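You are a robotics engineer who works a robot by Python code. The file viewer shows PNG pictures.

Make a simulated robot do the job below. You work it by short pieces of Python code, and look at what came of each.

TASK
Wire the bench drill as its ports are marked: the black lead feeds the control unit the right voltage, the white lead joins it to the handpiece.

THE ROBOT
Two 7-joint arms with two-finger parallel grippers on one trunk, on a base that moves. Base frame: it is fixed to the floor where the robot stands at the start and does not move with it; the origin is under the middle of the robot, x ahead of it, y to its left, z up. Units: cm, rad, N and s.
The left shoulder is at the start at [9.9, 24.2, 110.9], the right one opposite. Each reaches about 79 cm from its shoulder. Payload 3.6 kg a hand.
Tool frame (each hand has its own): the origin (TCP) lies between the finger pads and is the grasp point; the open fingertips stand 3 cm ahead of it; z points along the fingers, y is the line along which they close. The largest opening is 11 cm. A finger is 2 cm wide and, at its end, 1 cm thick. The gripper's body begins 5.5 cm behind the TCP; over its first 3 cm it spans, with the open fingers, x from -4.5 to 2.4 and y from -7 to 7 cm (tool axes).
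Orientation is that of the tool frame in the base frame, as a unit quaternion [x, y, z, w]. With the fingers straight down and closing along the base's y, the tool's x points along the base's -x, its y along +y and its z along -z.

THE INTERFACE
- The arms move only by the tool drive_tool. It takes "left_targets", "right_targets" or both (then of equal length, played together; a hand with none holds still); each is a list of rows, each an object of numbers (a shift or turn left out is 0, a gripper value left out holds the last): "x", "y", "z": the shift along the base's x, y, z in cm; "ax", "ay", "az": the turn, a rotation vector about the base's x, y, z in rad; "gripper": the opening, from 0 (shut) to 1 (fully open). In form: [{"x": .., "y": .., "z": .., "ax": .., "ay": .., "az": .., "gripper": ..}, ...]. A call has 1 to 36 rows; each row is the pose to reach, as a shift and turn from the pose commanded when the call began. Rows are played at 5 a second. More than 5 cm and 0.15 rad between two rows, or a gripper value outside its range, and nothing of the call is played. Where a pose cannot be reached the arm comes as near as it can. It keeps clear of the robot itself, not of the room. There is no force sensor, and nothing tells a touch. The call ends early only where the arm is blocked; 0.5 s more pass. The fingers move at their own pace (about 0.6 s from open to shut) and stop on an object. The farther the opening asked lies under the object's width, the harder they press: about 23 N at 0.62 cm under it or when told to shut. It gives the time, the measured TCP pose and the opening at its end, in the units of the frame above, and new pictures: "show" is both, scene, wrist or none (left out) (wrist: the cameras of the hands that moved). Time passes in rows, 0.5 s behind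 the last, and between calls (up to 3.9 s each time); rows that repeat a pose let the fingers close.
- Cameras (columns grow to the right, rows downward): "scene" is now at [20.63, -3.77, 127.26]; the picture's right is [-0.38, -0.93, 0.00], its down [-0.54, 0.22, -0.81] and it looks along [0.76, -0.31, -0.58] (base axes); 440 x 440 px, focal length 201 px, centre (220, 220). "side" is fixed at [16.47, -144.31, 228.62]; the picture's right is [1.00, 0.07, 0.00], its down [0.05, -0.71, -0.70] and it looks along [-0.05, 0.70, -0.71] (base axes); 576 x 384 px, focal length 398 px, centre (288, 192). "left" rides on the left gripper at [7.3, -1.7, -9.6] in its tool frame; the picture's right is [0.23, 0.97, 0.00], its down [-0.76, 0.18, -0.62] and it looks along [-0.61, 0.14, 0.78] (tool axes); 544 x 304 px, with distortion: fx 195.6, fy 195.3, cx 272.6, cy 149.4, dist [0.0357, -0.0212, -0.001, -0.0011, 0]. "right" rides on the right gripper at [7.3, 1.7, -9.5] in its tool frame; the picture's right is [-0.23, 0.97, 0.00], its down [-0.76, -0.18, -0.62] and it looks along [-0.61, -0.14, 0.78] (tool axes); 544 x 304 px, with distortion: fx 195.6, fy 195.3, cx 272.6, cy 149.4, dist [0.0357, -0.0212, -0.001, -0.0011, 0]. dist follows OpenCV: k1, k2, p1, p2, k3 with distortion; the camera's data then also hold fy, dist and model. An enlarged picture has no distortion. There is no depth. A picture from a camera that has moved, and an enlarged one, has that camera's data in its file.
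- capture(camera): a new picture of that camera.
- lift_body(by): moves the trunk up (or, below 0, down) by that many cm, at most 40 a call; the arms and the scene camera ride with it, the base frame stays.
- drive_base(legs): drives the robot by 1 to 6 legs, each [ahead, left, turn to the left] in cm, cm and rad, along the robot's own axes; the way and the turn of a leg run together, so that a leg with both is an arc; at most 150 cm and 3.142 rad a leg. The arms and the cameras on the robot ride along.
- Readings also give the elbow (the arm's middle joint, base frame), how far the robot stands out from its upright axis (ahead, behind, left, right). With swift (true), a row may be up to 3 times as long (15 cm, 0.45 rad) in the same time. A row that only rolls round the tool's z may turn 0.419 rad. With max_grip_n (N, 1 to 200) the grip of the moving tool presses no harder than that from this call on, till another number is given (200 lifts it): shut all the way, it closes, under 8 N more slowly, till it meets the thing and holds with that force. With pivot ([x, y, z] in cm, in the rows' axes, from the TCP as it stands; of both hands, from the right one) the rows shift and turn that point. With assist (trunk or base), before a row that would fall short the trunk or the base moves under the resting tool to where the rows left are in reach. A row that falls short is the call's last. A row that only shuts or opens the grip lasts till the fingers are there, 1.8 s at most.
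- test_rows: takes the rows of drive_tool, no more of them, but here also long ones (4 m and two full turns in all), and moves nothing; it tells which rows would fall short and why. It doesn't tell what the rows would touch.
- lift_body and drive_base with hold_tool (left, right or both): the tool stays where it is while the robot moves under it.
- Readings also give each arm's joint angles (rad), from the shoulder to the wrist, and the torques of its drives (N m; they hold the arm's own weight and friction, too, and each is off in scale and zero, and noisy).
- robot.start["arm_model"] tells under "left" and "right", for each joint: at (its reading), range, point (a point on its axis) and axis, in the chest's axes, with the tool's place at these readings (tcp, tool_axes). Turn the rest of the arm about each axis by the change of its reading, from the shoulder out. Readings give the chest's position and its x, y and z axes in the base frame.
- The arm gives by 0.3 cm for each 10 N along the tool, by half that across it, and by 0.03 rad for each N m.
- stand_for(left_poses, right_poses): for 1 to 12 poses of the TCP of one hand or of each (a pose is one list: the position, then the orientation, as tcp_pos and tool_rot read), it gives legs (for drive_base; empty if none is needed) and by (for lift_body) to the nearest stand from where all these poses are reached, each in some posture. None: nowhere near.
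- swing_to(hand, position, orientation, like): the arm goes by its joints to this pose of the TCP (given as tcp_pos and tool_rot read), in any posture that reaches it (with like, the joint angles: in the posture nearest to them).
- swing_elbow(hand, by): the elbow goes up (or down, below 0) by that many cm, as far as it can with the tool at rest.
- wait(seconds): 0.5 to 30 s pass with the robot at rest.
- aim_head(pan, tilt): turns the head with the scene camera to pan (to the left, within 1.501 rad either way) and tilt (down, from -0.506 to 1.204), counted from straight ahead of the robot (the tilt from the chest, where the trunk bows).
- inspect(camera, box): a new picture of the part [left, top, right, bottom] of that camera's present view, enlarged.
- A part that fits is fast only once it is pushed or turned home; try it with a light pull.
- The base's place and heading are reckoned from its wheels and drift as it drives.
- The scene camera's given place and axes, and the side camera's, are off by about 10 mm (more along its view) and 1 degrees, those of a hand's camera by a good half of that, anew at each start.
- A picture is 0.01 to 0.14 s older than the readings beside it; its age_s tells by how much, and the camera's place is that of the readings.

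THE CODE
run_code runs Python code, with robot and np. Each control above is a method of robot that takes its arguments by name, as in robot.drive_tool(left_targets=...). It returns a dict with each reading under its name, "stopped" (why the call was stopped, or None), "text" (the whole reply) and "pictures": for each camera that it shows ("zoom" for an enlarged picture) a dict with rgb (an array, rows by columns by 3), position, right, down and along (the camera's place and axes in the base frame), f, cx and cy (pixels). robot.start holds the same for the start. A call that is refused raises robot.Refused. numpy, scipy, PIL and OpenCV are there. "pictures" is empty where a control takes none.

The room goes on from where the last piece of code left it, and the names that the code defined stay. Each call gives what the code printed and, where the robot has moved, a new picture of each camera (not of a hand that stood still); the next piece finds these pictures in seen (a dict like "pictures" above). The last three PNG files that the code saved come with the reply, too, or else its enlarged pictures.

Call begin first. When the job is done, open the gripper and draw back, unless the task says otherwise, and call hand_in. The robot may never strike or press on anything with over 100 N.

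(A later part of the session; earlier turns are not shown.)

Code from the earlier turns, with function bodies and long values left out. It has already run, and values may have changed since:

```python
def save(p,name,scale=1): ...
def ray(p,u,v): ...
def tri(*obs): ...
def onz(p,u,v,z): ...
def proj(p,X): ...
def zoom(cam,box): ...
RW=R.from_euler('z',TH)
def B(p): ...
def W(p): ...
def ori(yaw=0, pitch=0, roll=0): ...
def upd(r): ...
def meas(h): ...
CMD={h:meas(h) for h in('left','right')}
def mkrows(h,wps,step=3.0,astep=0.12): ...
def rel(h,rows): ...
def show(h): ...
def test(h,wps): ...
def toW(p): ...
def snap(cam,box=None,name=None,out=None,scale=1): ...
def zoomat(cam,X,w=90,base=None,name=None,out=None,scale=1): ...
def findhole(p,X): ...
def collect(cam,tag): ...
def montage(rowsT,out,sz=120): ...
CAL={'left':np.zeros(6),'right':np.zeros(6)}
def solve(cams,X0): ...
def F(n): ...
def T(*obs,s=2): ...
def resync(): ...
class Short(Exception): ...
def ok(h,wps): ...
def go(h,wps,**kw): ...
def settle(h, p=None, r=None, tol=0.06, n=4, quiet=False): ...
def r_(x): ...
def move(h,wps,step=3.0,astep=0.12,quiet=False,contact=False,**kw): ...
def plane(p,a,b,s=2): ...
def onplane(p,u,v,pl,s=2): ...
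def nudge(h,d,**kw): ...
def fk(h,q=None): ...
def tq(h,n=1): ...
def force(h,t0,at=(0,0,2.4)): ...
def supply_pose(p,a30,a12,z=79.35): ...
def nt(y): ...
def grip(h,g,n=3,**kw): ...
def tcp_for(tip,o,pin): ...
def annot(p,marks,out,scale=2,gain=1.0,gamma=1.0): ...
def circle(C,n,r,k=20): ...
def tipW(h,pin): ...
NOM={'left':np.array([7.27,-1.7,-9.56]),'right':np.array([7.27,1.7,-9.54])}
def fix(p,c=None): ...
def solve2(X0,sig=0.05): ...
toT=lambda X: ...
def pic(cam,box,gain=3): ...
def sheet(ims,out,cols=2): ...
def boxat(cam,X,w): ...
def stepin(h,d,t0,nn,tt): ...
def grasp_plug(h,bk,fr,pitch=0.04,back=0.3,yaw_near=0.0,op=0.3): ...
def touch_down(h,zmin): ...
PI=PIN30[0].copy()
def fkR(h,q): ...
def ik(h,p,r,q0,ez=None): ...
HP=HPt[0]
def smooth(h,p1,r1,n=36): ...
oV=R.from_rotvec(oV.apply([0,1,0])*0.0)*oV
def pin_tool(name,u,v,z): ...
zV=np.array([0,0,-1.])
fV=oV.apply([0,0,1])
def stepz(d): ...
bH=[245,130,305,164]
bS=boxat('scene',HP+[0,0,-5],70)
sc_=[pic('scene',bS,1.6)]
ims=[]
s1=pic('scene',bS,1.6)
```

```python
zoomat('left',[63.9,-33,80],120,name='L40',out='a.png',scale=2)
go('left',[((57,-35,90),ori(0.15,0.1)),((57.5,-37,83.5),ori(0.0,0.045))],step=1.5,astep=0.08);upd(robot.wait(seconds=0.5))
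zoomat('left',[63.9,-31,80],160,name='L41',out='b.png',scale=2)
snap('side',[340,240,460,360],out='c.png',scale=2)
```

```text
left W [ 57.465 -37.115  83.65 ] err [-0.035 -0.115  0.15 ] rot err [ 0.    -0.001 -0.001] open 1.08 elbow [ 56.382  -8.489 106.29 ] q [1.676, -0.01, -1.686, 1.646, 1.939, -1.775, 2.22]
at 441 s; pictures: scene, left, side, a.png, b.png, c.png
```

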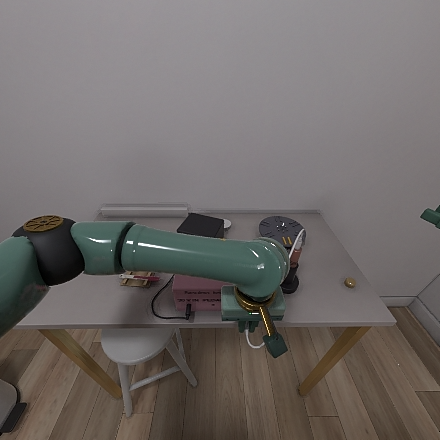

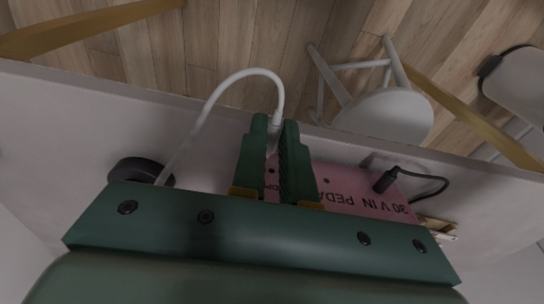

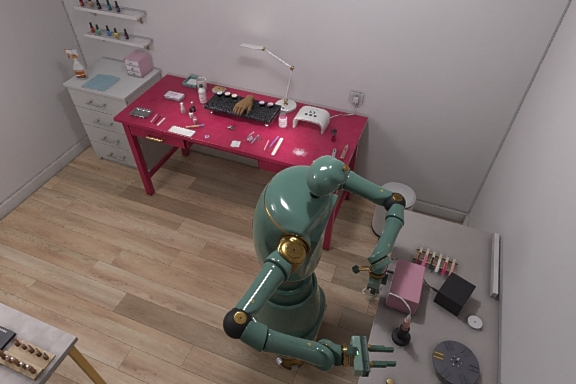

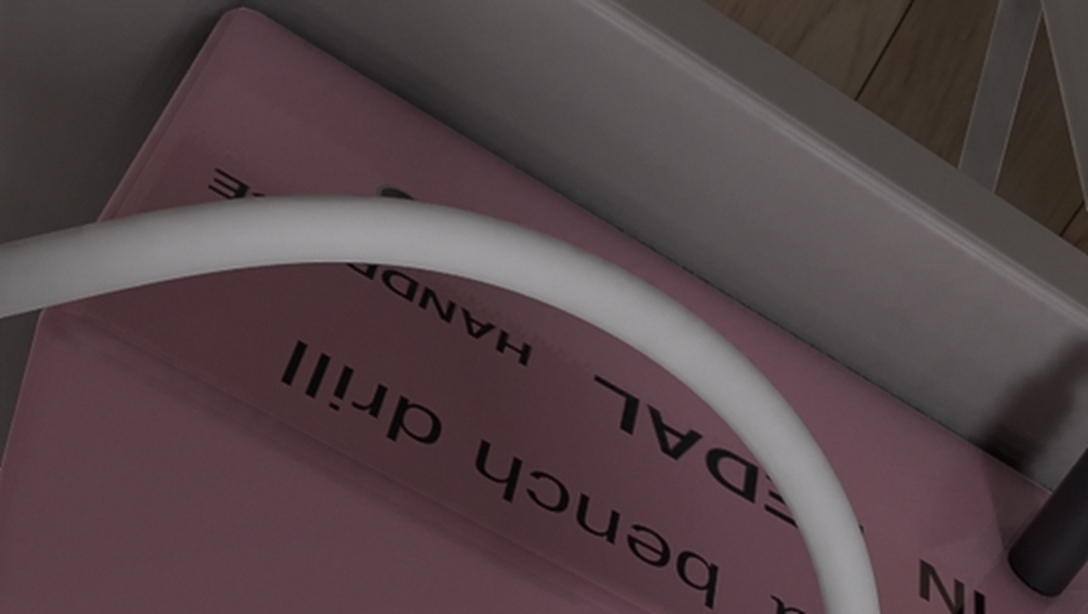

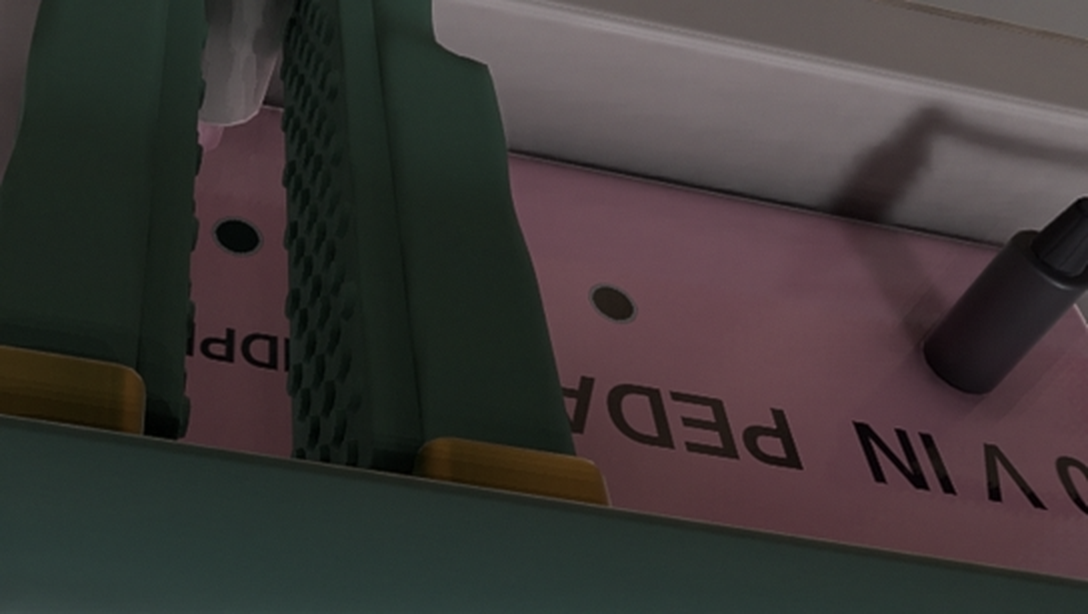

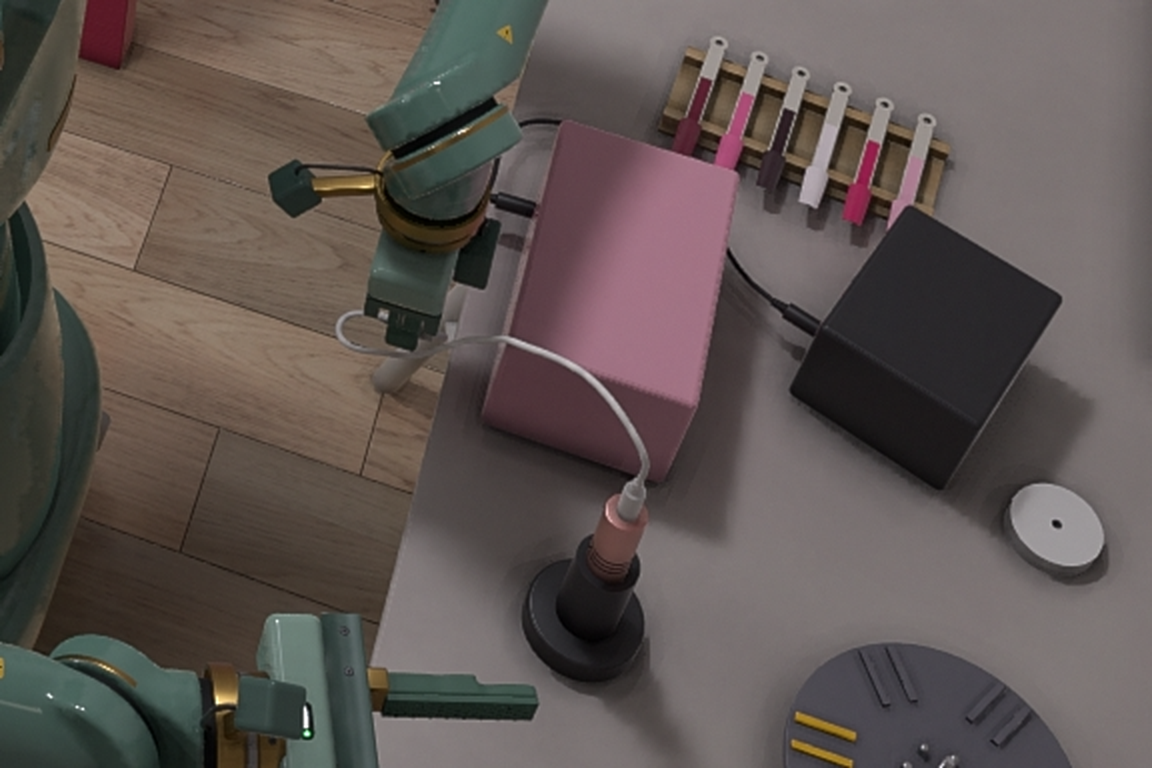

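```python
print(T(('L40',401,198),('L41',238,236)))
PH=onz(F('L41'),238/2,236/2,79.2);PP=onz(F('L41'),612/2,303/2,79.2);print(PH,PP,np.linalg.norm(PH-PP))
for z in(2.45,2.55):
    q7=F('L37');t7,r7=q7['tool'];plz=(t7+r7.apply([0,0,z]),r7.apply([0.045,0,1]))
    print(z,[r7.inv().apply(onplane(q7,u,v,plz)-t7) for u,v in[(626,138),(511,566)]])
go('right',[((66,-78,114),oV,0.0)])
pT=np.array([62,-76,114.]);oD=ori(-np.pi,0)
q,e,pts=ik('right',pT,oD,np.array([2.5,1.2,-1.9,1.9,-2.0,2.3,-0.15]),120);print(q,e,pts[3])
r=upd(robot.swing_to(hand='right',position=B(pT).tolist(),orientation=(RW*oD).as_quat().tolist(),like=q.tolist()));print(r['stopped']);upd(robot.wait(seconds=0.5));CMD['right']=(pT,oD);show('right');show('left')
oB=ori(-np.pi,0.06,-0.15)
pB=np.array([78.0,-34.5,82.9])-oB.apply([0,0,3]);print(pB)
print(ok('right',[((76,-50,112),oB),(pB+[0,0,18],oB),(pB,oB)]))
```

```text
(array([ 63.449, -35.842,  79.501]), [0.03, 0.03])
[ 63.788 -35.804  79.2  ] [ 63.825 -29.878  79.2  ] 5.925883212980876
2.45 [array([ 1.767, -0.047,  2.371]), array([-2.683,  0.037,  2.571])]
2.55 [array([ 1.716, -0.032,  2.473]), array([-2.773,  0.052,  2.675])]
right W [ 65.924 -78.041 114.2  ] err [-0.076 -0.041  0.2  ] rot err [ 0.001  0.005 -0.002] open 0.01 elbow [ 19.52  -83.008 118.91 ] q [1.019, 1.993, -0.922, 1.958, -2.265, -0.407, 1.117]
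[ 2.599  1.177 -1.897  1.474 -2.457  2.7   -0.836] 9.668374557434161e-11 [ 36.674 -81.229 120.   ]
None
right W [ 61.99  -76.082 114.03 ] err [-0.01  -0.082  0.03 ] rot err [-0.002 -0.     0.001] open 0.01 elbow [ 36.606 -81.31  120.32 ] q [2.553, 1.182, -1.861, 1.484, -2.468, 2.693, -0.82]
left W [ 57.472 -37.102  83.66 ] err [-0.028 -0.102  0.16 ] rot err [-0.001 -0.004 -0.001] open 1.08 elbow [ 55.836  -8.001 105.81 ] q [1.642, -0.01, -1.676, 1.634, 1.922, -1.787, 2.213]
[ 78.18  -34.948  85.861]
True
at 447 s; pictures: scene, right, side
```

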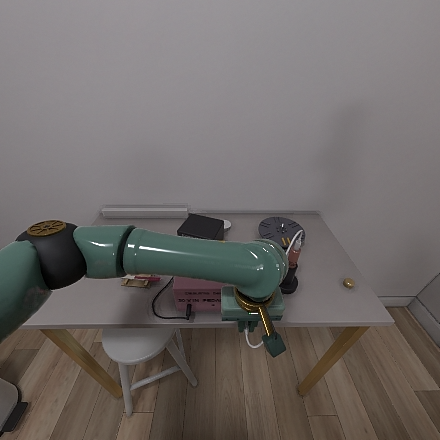

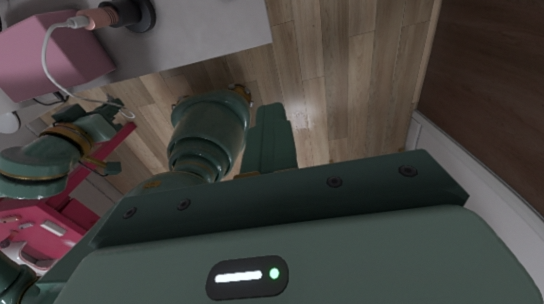

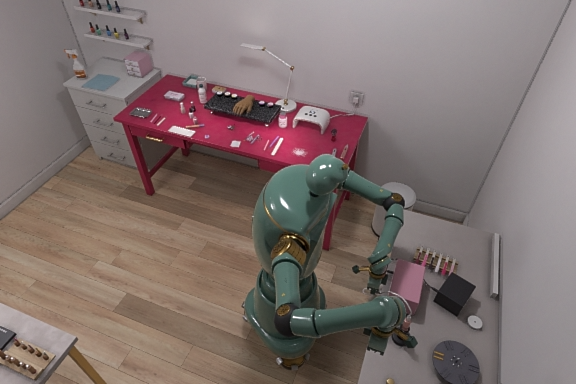

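```python
PH=np.array([63.75,-35.8,79.25]);PIN=np.array([-2.68,0.04,2.58]);YP=-0.003;nP,tP=nt(YP);oI=ori(YP,0.045)
tgt=tcp_for(PH-0.75*nP,oI,PIN)
off=CMD['left'][0]-meas('left')[0]
go('left',[(tgt+off,oI)],step=1.0)
go('right',[((76,-50,112),oB),(pB+[0,0,20],oB),(pB+[0,0,5],oB)],step=2.5)
settle('left',tgt,oI,tol=0.14);t0=tq('left')
p=snap('left',[235,138,305,177],name='L42');q=fix(p);tip=q['tool'][0]+q['tool'][1].apply(PIN);print(tip-PH)
annot(p,[(circle(PH,nP,0.37),'red'),(tip,'lime'),(tip+nP*((PH-tip)@nP),'yellow')],'a.png',gain=1.8)
snap('right',name='R17',out='b.png',scale=2)
snap('side',[350,230,470,350],out='c.png',scale=2)
```

```text
left W [ 60.191 -35.811  81.68 ] err [-0.044 -0.084  0.133] rot err [-0.001 -0.004  0.002] open 1.08 elbow [ 55.866  -7.056 104.02 ] q [1.593, 0.023, -1.672, 1.553, 1.869, -1.761, 2.094]
right W [ 78.222 -34.829  91.05 ] err [0.042 0.118 0.189] rot err [ 0.001  0.002 -0.   ] open 0.01 elbow [ 56.468 -55.756 108.67 ] q [1.719, 0.162, -1.438, 0.935, -2.161, 1.895, 0.162]
settled [ 60.178 -35.804  81.69 ] err [-0.028  0.026 -0.017] [-0.001 -0.002  0.002] cmd off [ 0.028  0.102 -0.16 ]
[-0.658  0.013  0.006]
at 454 s; pictures: scene, right, left, side, a.png, b.png, c.png
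```

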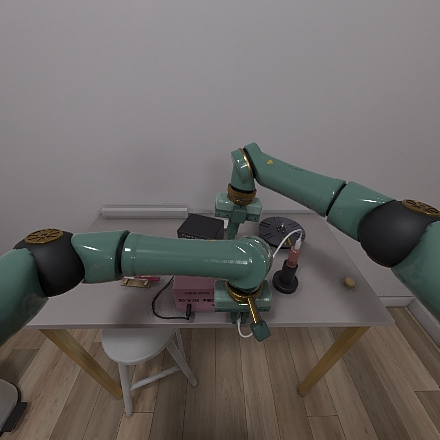

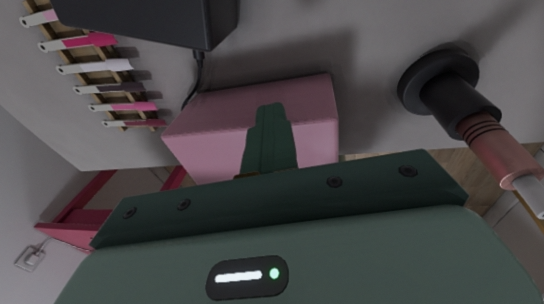

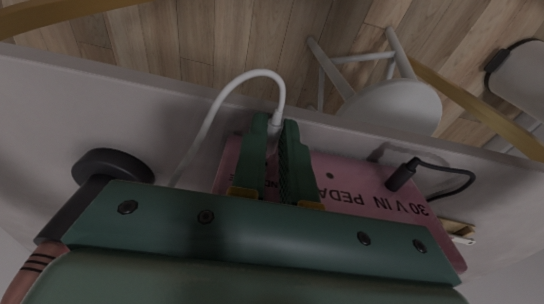

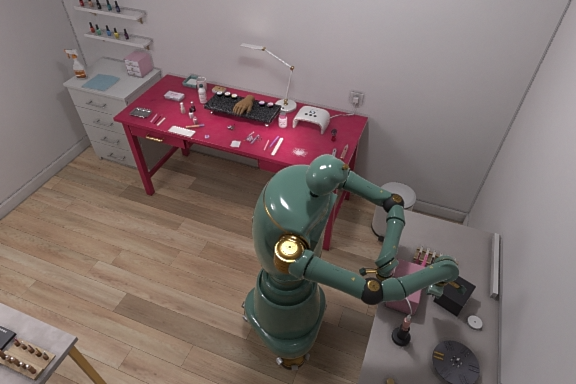

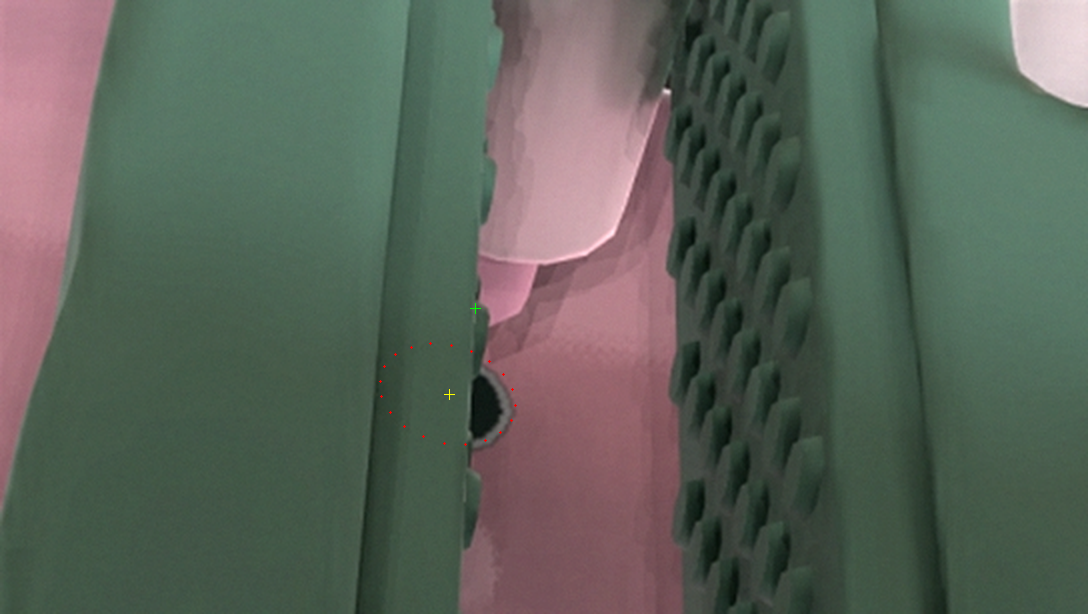

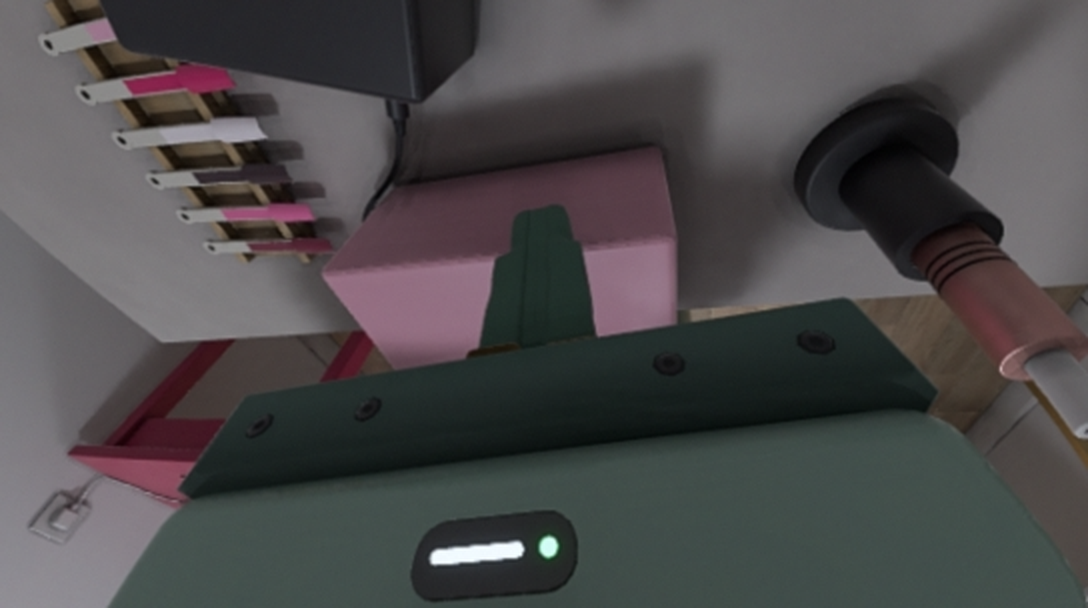

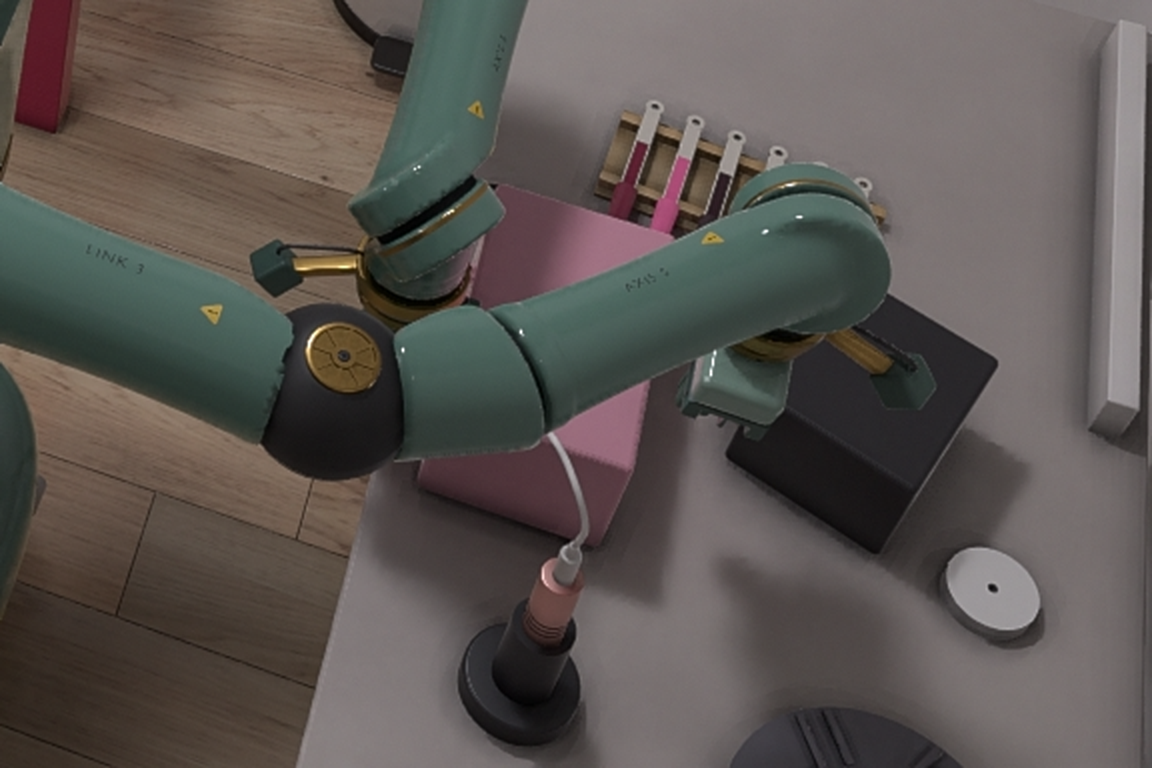

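```python
r=upd(robot.swing_elbow(hand='right',by=5));show('right')
go('right',[(pB+[-0.3,0,0],oB)],step=1.5);upd(robot.wait(seconds=0.5));t0r=tq('right')
for i in range(14):
    f=stepin('right',-(0.25 if i<2 else 0.13)*nP,t0r,nP,tP)
    if f@nP<-3.5: break
upd(robot.wait(seconds=0.5));t0=tq('left')
bL=[240,143,300,177]
ims=[]
for d in[0.1*nP+[0,0,0.22],0.2*nP,0.2*nP,0.17*nP]:
    f=stepin('left',d,t0,nP,tP)
    ims+=[pic('left',bL,1.8)]
    if f@nP>3.5: break
sheet(ims,'a.png')
```

```text
right W [ 78.342 -34.67   91.05 ] err [0.162 0.278 0.189] rot err [ 0.001 -0.    -0.   ] open 0.01 elbow [ 56.949 -55.077 113.43 ] q [1.902, 0.145, -1.854, 0.929, -1.658, 1.632, 0.236]
right W [ 77.727 -34.992  85.93 ] err [-0.152 -0.045  0.069] rot err [0.001 0.002 0.002] open 0.01 elbow [ 56.591 -55.388 110.45 ] q [1.81, 0.154, -1.857, 0.941, -1.681, 1.538, 0.276]
[ 77.706 -35.061  86.1  ] F n,t,z [ 0.204  0.195 -0.17 ] open 0.01
[ 77.274 -34.863  86.02 ] F n,t,z [-0.092  0.099 -0.015] open 0.01
[ 77.211 -34.933  85.96 ] F n,t,z [ 0.269  0.177 -0.379] open 0.01
[ 77.102 -34.808  85.8  ] F n,t,z [ 0.245  0.38  -1.072] open 0.01
[ 77.02  -34.884  85.93 ] F n,t,z [ 0.238  0.277 -0.169] open 0.01
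[ 76.947 -34.884  85.88 ] F n,t,z [-1.139  0.725 -1.444] open 0.01
[ 76.943 -34.906  85.88 ] F n,t,z [-3.328  0.365 -0.349] open 0.01
[ 76.824 -34.961  85.98 ] F n,t,z [-5.239  0.452 -0.169] open 0.01
[ 60.372 -35.79   81.74 ] F n,t,z [-0.363  0.987  1.851] open 1.08
[ 60.62  -35.677  81.84 ] F n,t,z [ 0.106  0.174 -0.004] open 1.08
[ 60.747 -35.755  81.83 ] F n,t,z [ 1.556  0.885 -0.723] open 1.07
[ 60.8  -35.76  81.84] F n,t,z [ 1.762  0.348 -2.014] open 1.08
at 463 s; pictures: scene, right, left, side, a.png
```

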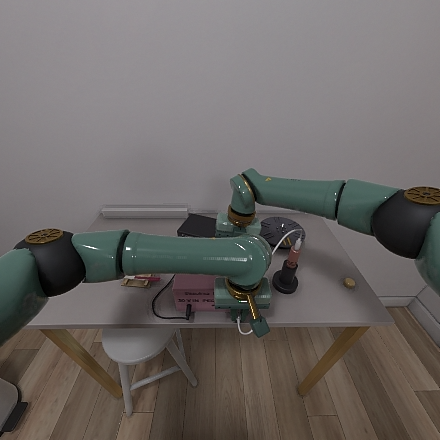

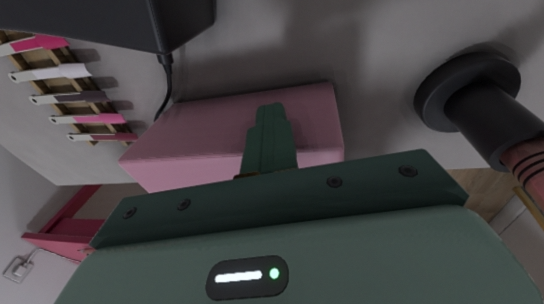

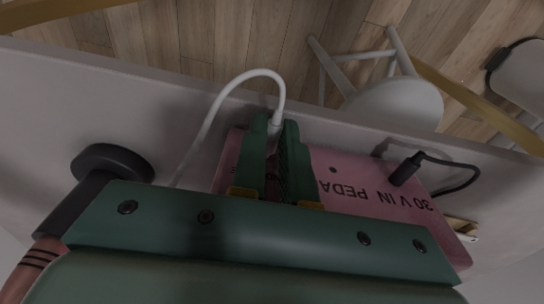

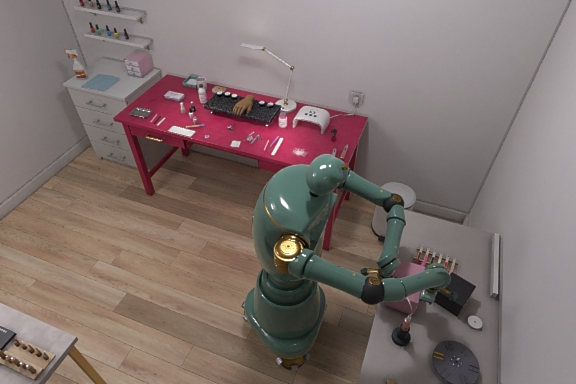

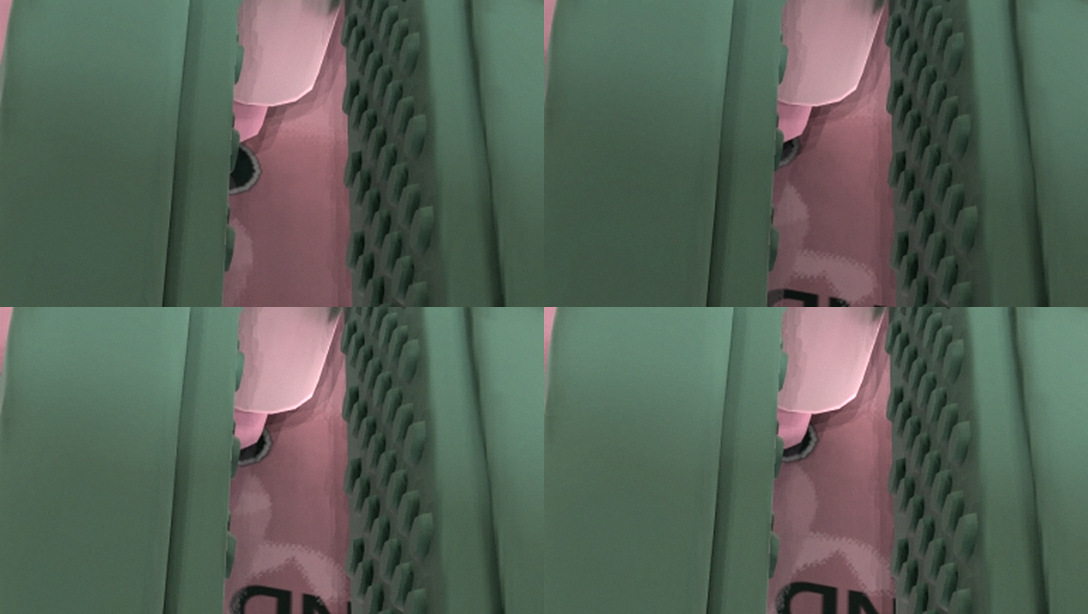

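```python
stepin('right',-0.1*nP,t0r,nP,tP)
ims=[]
for i in range(10):
    f=stepin('left',0.2*nP,t0,nP,tP);print('   right',force('right',t0r)@nP)
    ims+=[pic('left',bL,1.8)]
    if f@nP>16: break
sheet(ims,'a.png')
```

```text
[ 76.797 -34.979  86.02 ] F n,t,z [-5.225  0.825 -1.773] open 0.01
[ 60.829 -35.752  81.92 ] F n,t,z [ 4.253  0.307 -2.048] open 1.08
   right -6.069234794474614
[ 61.208 -35.768  81.85 ] F n,t,z [ 6.628 -0.171 -2.426] open 1.08
   right -6.487230187285186
[ 61.283 -35.809  82.   ] F n,t,z [ 8.659 -0.574 -2.714] open 1.08
   right -6.888930150574278
[ 61.402 -35.754  81.94 ] F n,t,z [ 8.343 -1.22  -2.326] open 1.08
   right -6.779060337985976
[ 61.548 -35.826  81.74 ] F n,t,z [ 8.085 -0.618  0.04 ] open 1.08
   right -6.497580545032605
[ 61.556 -35.782  81.89 ] F n,t,z [11.537 -2.018 -3.992] open 1.08
   right -7.175799026863286
[ 61.761 -35.807  81.95 ] F n,t,z [15.495 -0.963 -2.367] open 1.08
   right -9.161168770380836
[ 61.805 -35.815  81.96 ] F n,t,z [17.069 -0.832 -2.262] open 1.08
   right -10.512155634902646
at 467 s; pictures: scene, left, side, a.png
```

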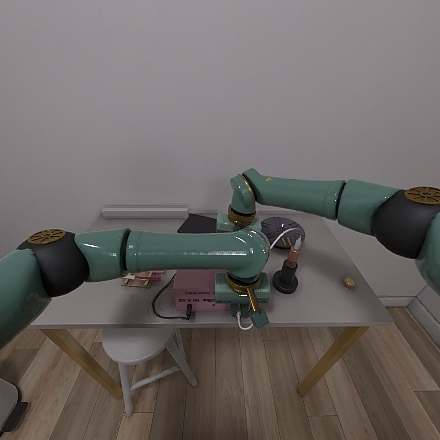

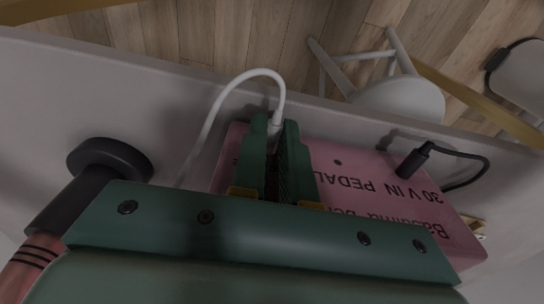

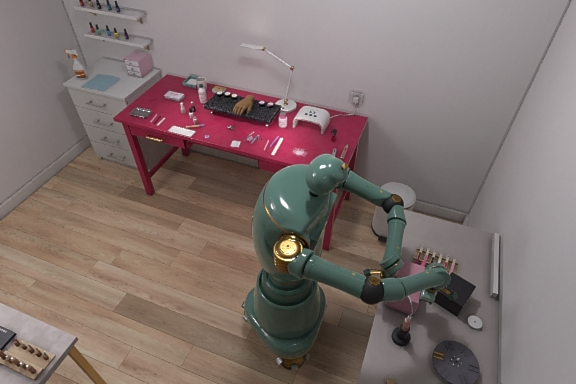

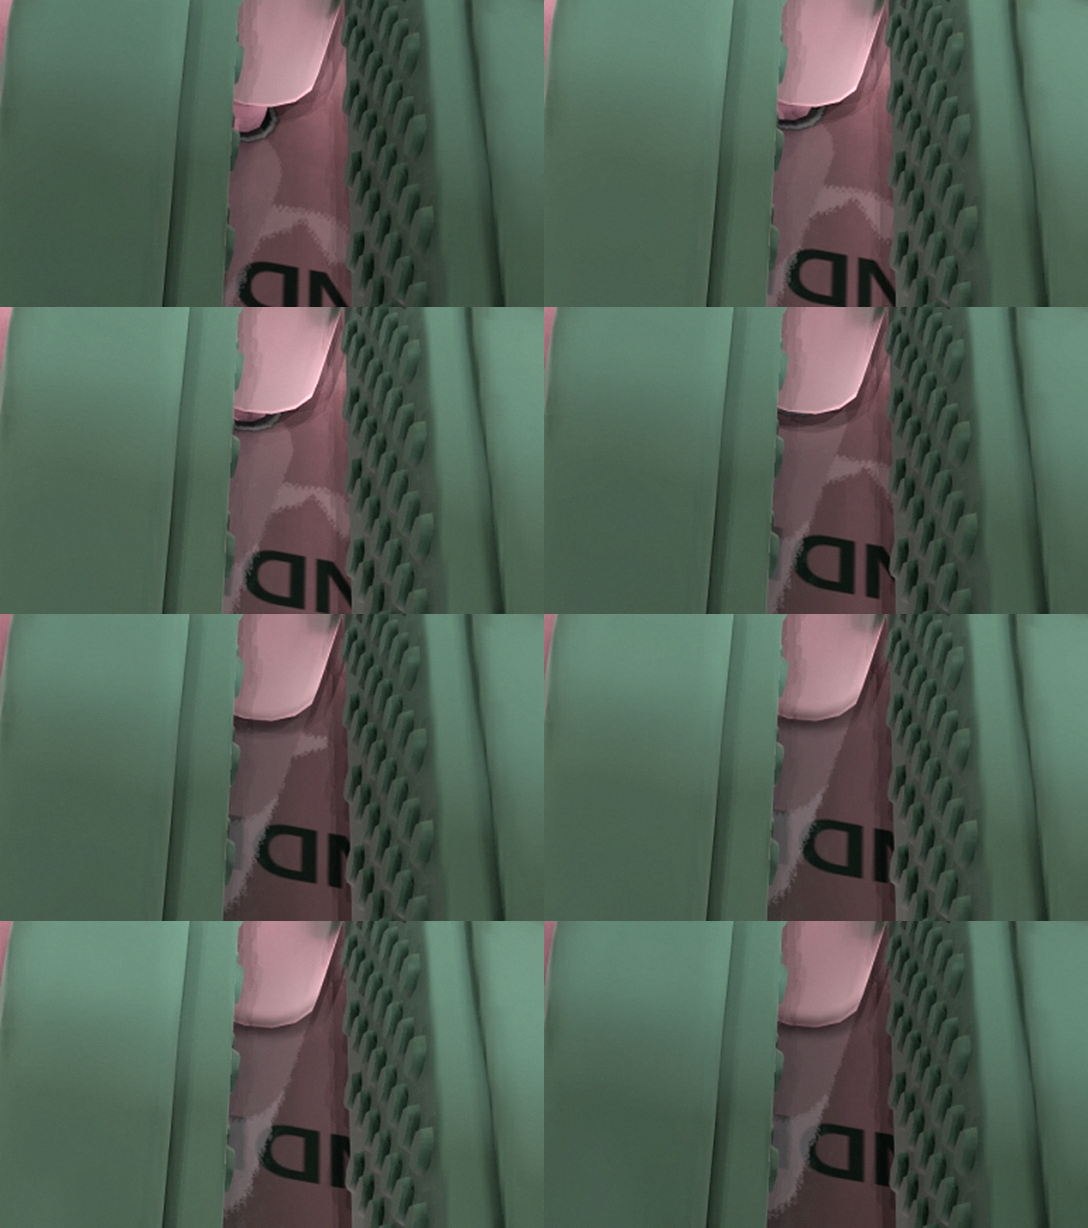

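```python
stepin('left',-0.4*nP,t0,nP,tP)
stepin('right',0.3*nP,t0r,nP,tP)
ims=[]
for i in range(6):
    f=stepin('left',-0.17*nP,t0,nP,tP)
    if f@nP<-3: break
ims+=[pic('left',bL,1.8)]
stepin('left',0.4*nP,t0,nP,tP)
stepin('right',-0.2*nP,t0r,nP,tP)
for i in range(4):
    f=stepin('left',0.2*nP,t0,nP,tP)
    if f@nP>11: break
ims+=[pic('left',bL,1.8)]
stepin('left',-0.25*nP,t0,nP,tP)
stepin('right',1.0*nP,t0r,nP,tP)
stepin('left',-0.25*nP,t0,nP,tP)
grip('left',0.24,3)
nudge('left',-0.3*nP)
ims+=[pic('left',[215,100,335,168],1.8),pic('left',[130,50,410,207],1.3)]
sheet(ims,'a.png')
nudge('left',[0,0,4],step=1)
go('right',[(CMD['right'][0]+[0,0,8],),(CMD['right'][0]+[0,0,24],)],step=2)
snap('side',[350,230,470,350],out='c.png',scale=2)
```

```text
[ 61.82  -35.831  81.94 ] F n,t,z [ 9.072 -1.79  -3.354] open 1.08
[ 76.936 -34.991  85.79 ] F n,t,z [-4.88   0.763 -1.039] open 0.01
[ 61.8   -35.837  81.92 ] F n,t,z [ 3.542 -0.782 -4.537] open 1.08
[ 61.735 -35.897  81.84 ] F n,t,z [-1.391  0.438 -4.224] open 1.08
[ 61.71  -35.884  81.84 ] F n,t,z [-4.766  1.219 -1.145] open 1.08
[ 61.722 -35.89   81.86 ] F n,t,z [ 1.697  1.154 -0.956] open 1.08
[ 76.826 -34.971  85.94 ] F n,t,z [-5.989  0.408 -0.139] open 0.01
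[ 61.744 -35.895  81.87 ] F n,t,z [ 6.826 -0.409 -3.399] open 1.08
[ 61.685 -35.87   81.84 ] F n,t,z [14.184 -2.339 -3.383] open 1.08
[ 61.673 -35.863  81.83 ] F n,t,z [ 7.337  0.711 -2.758] open 1.08
[ 77.388 -34.861  85.84 ] F n,t,z [-0.283  0.382 -1.008] open 0.01
[ 61.651 -35.859  81.81 ] F n,t,z [ 2.191  0.283 -1.567] open 1.08
left W [ 61.718 -35.84   81.65 ] err [-0.177 -0.108 -0.117] rot err [0.    0.001 0.   ] open 2.57 elbow [ 55.841  -7.875 104.21 ] q [1.595, 0.014, -1.662, 1.494, 1.876, -1.759, 2.04]
left W [ 61.276 -35.894  81.72 ] err [-0.319 -0.163 -0.047] rot err [0.    0.001 0.   ] open 2.57 elbow [ 55.868  -7.607 104.3  ] q [1.597, 0.016, -1.663, 1.508, 1.876, -1.759, 2.054]
left W [ 61.389 -35.674  85.85 ] err [-0.205  0.057  0.083] rot err [-0.002  0.     0.   ] open 2.57 elbow [ 56.182  -7.288 107.63 ] q [1.688, 0.026, -1.639, 1.548, 1.984, -1.806, 2.091]
right W [ 77.639 -34.685 109.91 ] err [0.039 0.262 0.049] rot err [ 0.002 -0.002  0.001] open 0.01 elbow [ 54.049 -51.832 123.32 ] q [2.224, 0.038, -1.892, 0.682, -1.614, 2.072, -0.066]
at 480 s; pictures: scene, right, left, side, a.png, c.png
```

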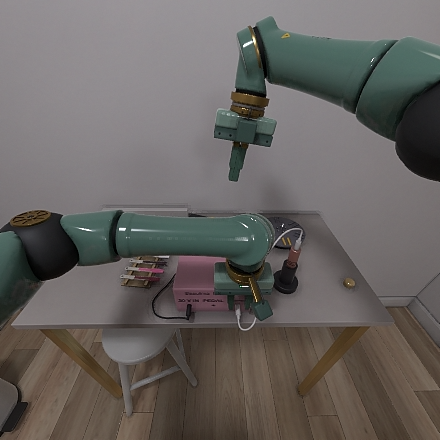

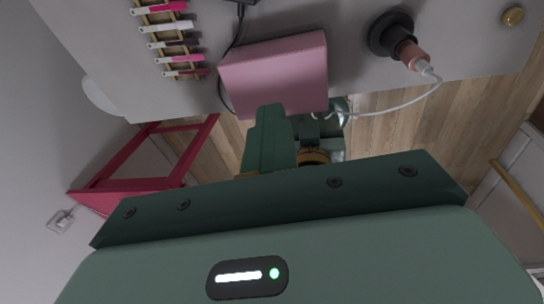

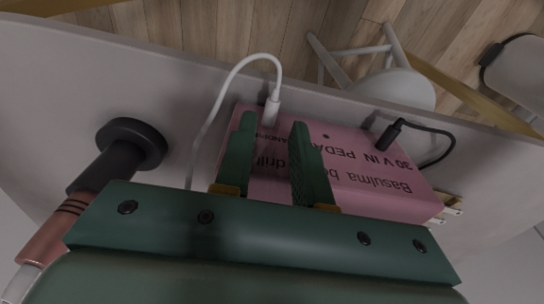

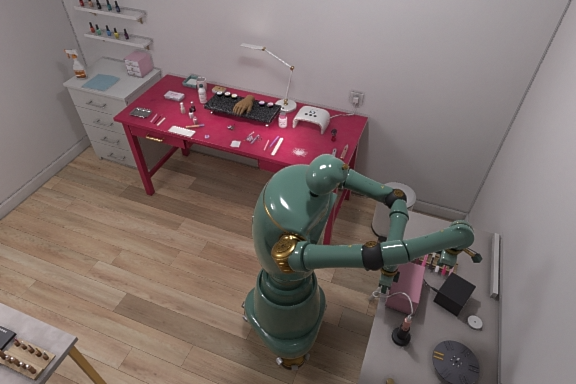

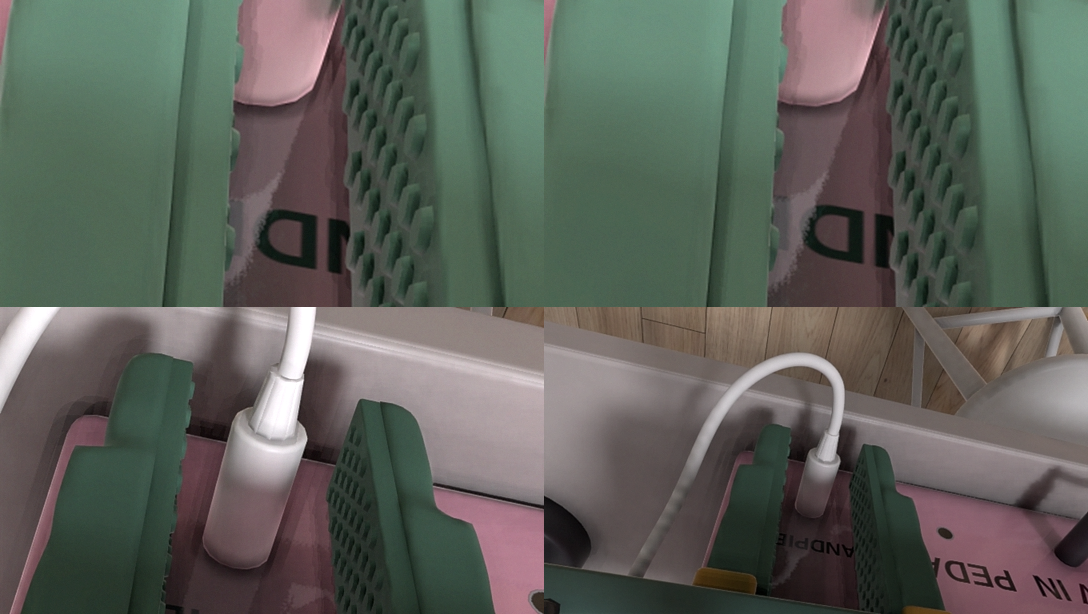

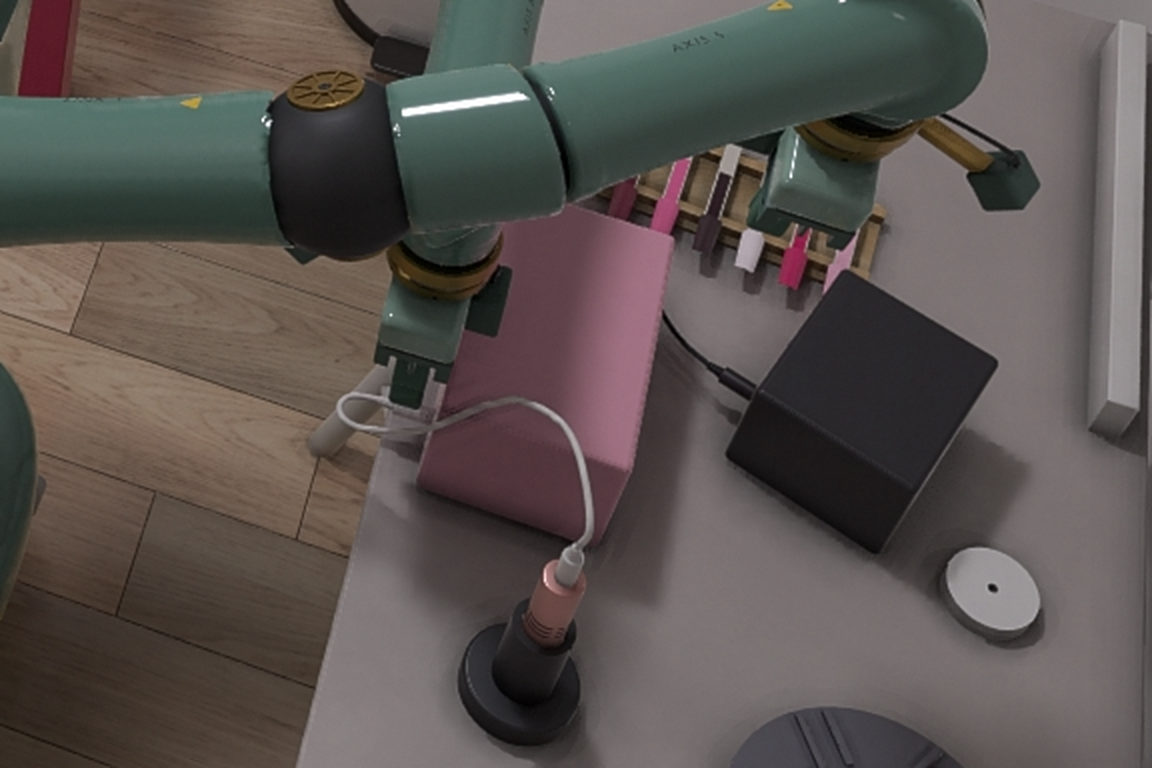

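```python
go('right',[((70,-55,114),ori(-np.pi,0,0)),((58,-68,114),ori(-np.pi,0,0))])
go('left',[((61,-30,92),),((62,-27,96),)],step=2)
o=ori(-np.pi/2,0)
camp=np.array([63.4,-20,105.5])
go('left',[(camp-o.apply(NOM['left']+CAL['left'][3:]),o,0.8)]);upd(robot.wait(seconds=3))
i1=pic('left',boxat('left',PH-1.2*nP,70),1.5);i2=pic('left',boxat('left',PI-1.2*nP,70),1.5)
i3=pic('left',boxat('left',HP+[0,0,1],60),1.5);i4=pic('left',[100,0,440,190],1.3)
sheet([i1,i2,i3,i4],'a.png')
p=zoomat('scene',HP+[0,0,-3],70,out='b.png',scale=2)
```

```text
right W [ 58.09  -68.057 114.07 ] err [ 0.09  -0.057  0.07 ] rot err [0.002 0.002 0.003] open 0.01 elbow [ 34.973 -81.603 121.91 ] q [2.77, 1.175, -2.037, 1.794, -2.098, 2.492, -0.36]
left W [ 62.003 -27.059  95.92 ] err [ 0.003 -0.059 -0.08 ] rot err [-0.002  0.     0.   ] open 2.57 elbow [ 55.703   2.012 114.25 ] q [1.906, 0.305, -1.566, 1.792, 2.26, -1.923, 2.101]
left W [ 65.031 -27.822  96.15 ] err [-0.117 -0.202  0.079] rot err [-0.002 -0.003 -0.001] open 8.79 elbow [ 56.125  -1.446 107.53 ] q [1.66, 0.213, -1.262, 1.609, 2.316, -2.349, 0.653]
at 491 s; pictures: scene, right, left, side, a.png, b.png
```

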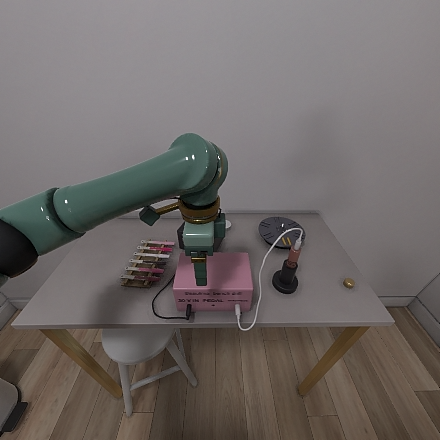

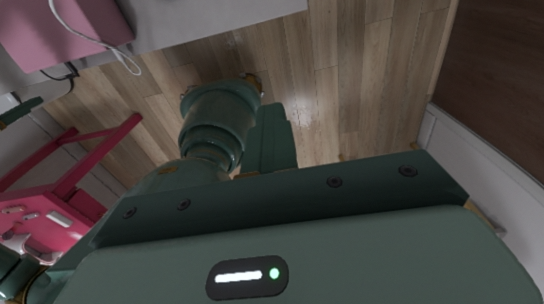

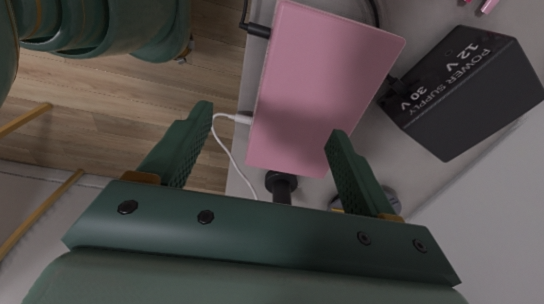

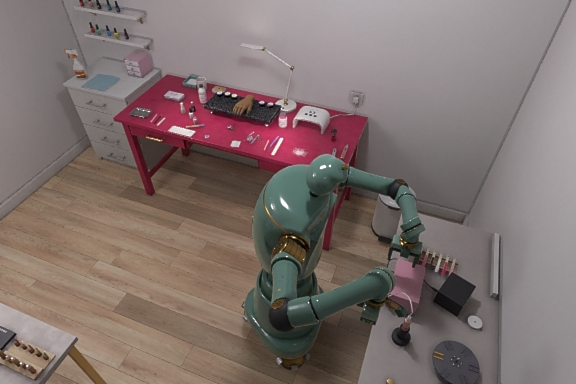

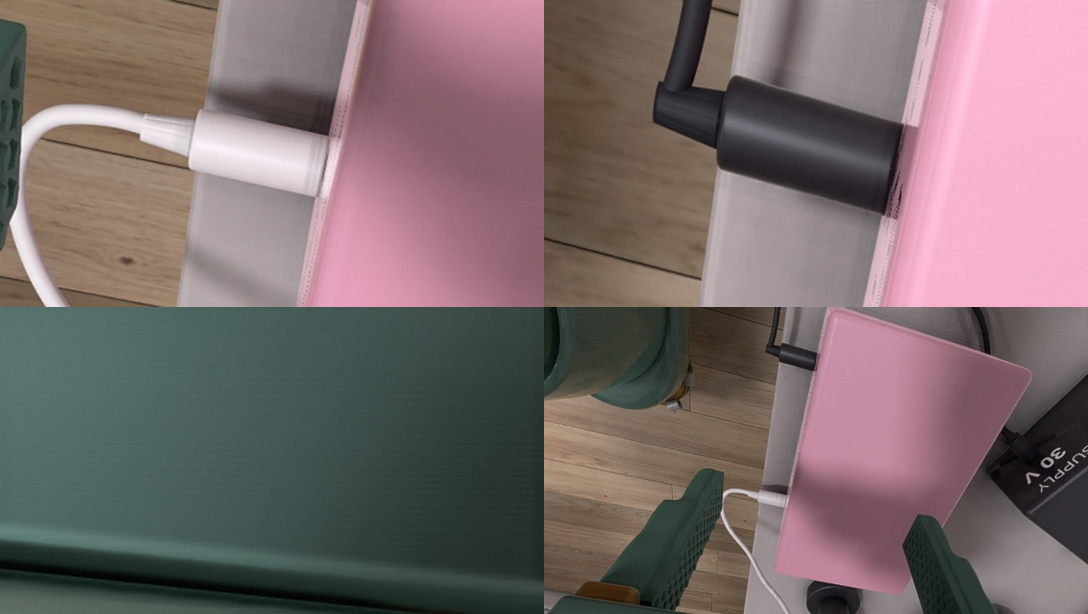

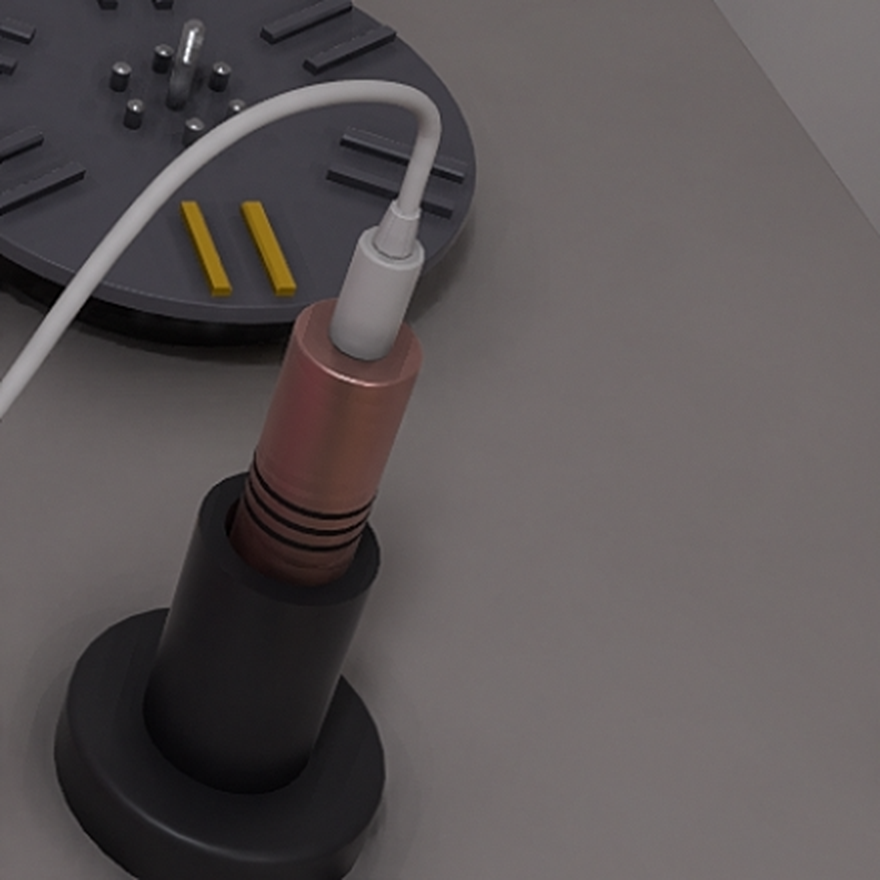

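```python
go('left',[((75,-22,97),ori(-1.2,0.15))]);upd(robot.wait(seconds=1))
p=zoomat('left',[84,-24,80],150,name='L50');annot(p,[],'a.png',gain=2.0)
go('left',[((68,-10,104),ori(-0.6,0.0),1.0),((50,5,108),ori(0,0))])
go('right',[((50,-68,114),ori(-np.pi,0,0),1.0)])
upd(robot.wait(seconds=5))
snap('scene',[110,180,330,400],out='b.png',scale=2)
snap('side',[370,200,510,384],out='c.png',scale=2)
```

```text
left W [ 74.991 -22.148  96.92 ] err [-0.009 -0.148 -0.08 ] rot err [ 0.001  0.004 -0.002] open 8.79 elbow [ 55.772   0.617 105.76 ] q [1.59, 0.265, -1.059, 1.319, 2.11, -2.272, 0.569]
TEST left hand would fall short: row 7 (row 7: joint 1, 5 at its end (1 is at the shoulder); short by 0.8 cm and 0.017 rad; another posture of the arm reaches the last pose; with assist the robot looks for a place from which the rows are in reach)
Traceback (most recent call last):
  File "code97", line 4, in <module>
    go('left',[((68,-10,104),ori(-0.6,0.0),1.0),((50,5,108),ori(0,0))])
    ~~^^^^^^^^^^^^^^^^^^^^^^^^^^^^^^^^^^^^^^^^^^^^^^^^^^^^^^^^^^^^^^^^^
  File "code22", line 12, in go
    if not ok(h,wps): raise Short('test failed')
                      ^^^^^^^^^^^^^^^^^^^^^^^^^^
Short: test failed
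at 493 s; pictures: scene, left, side, a.png
```

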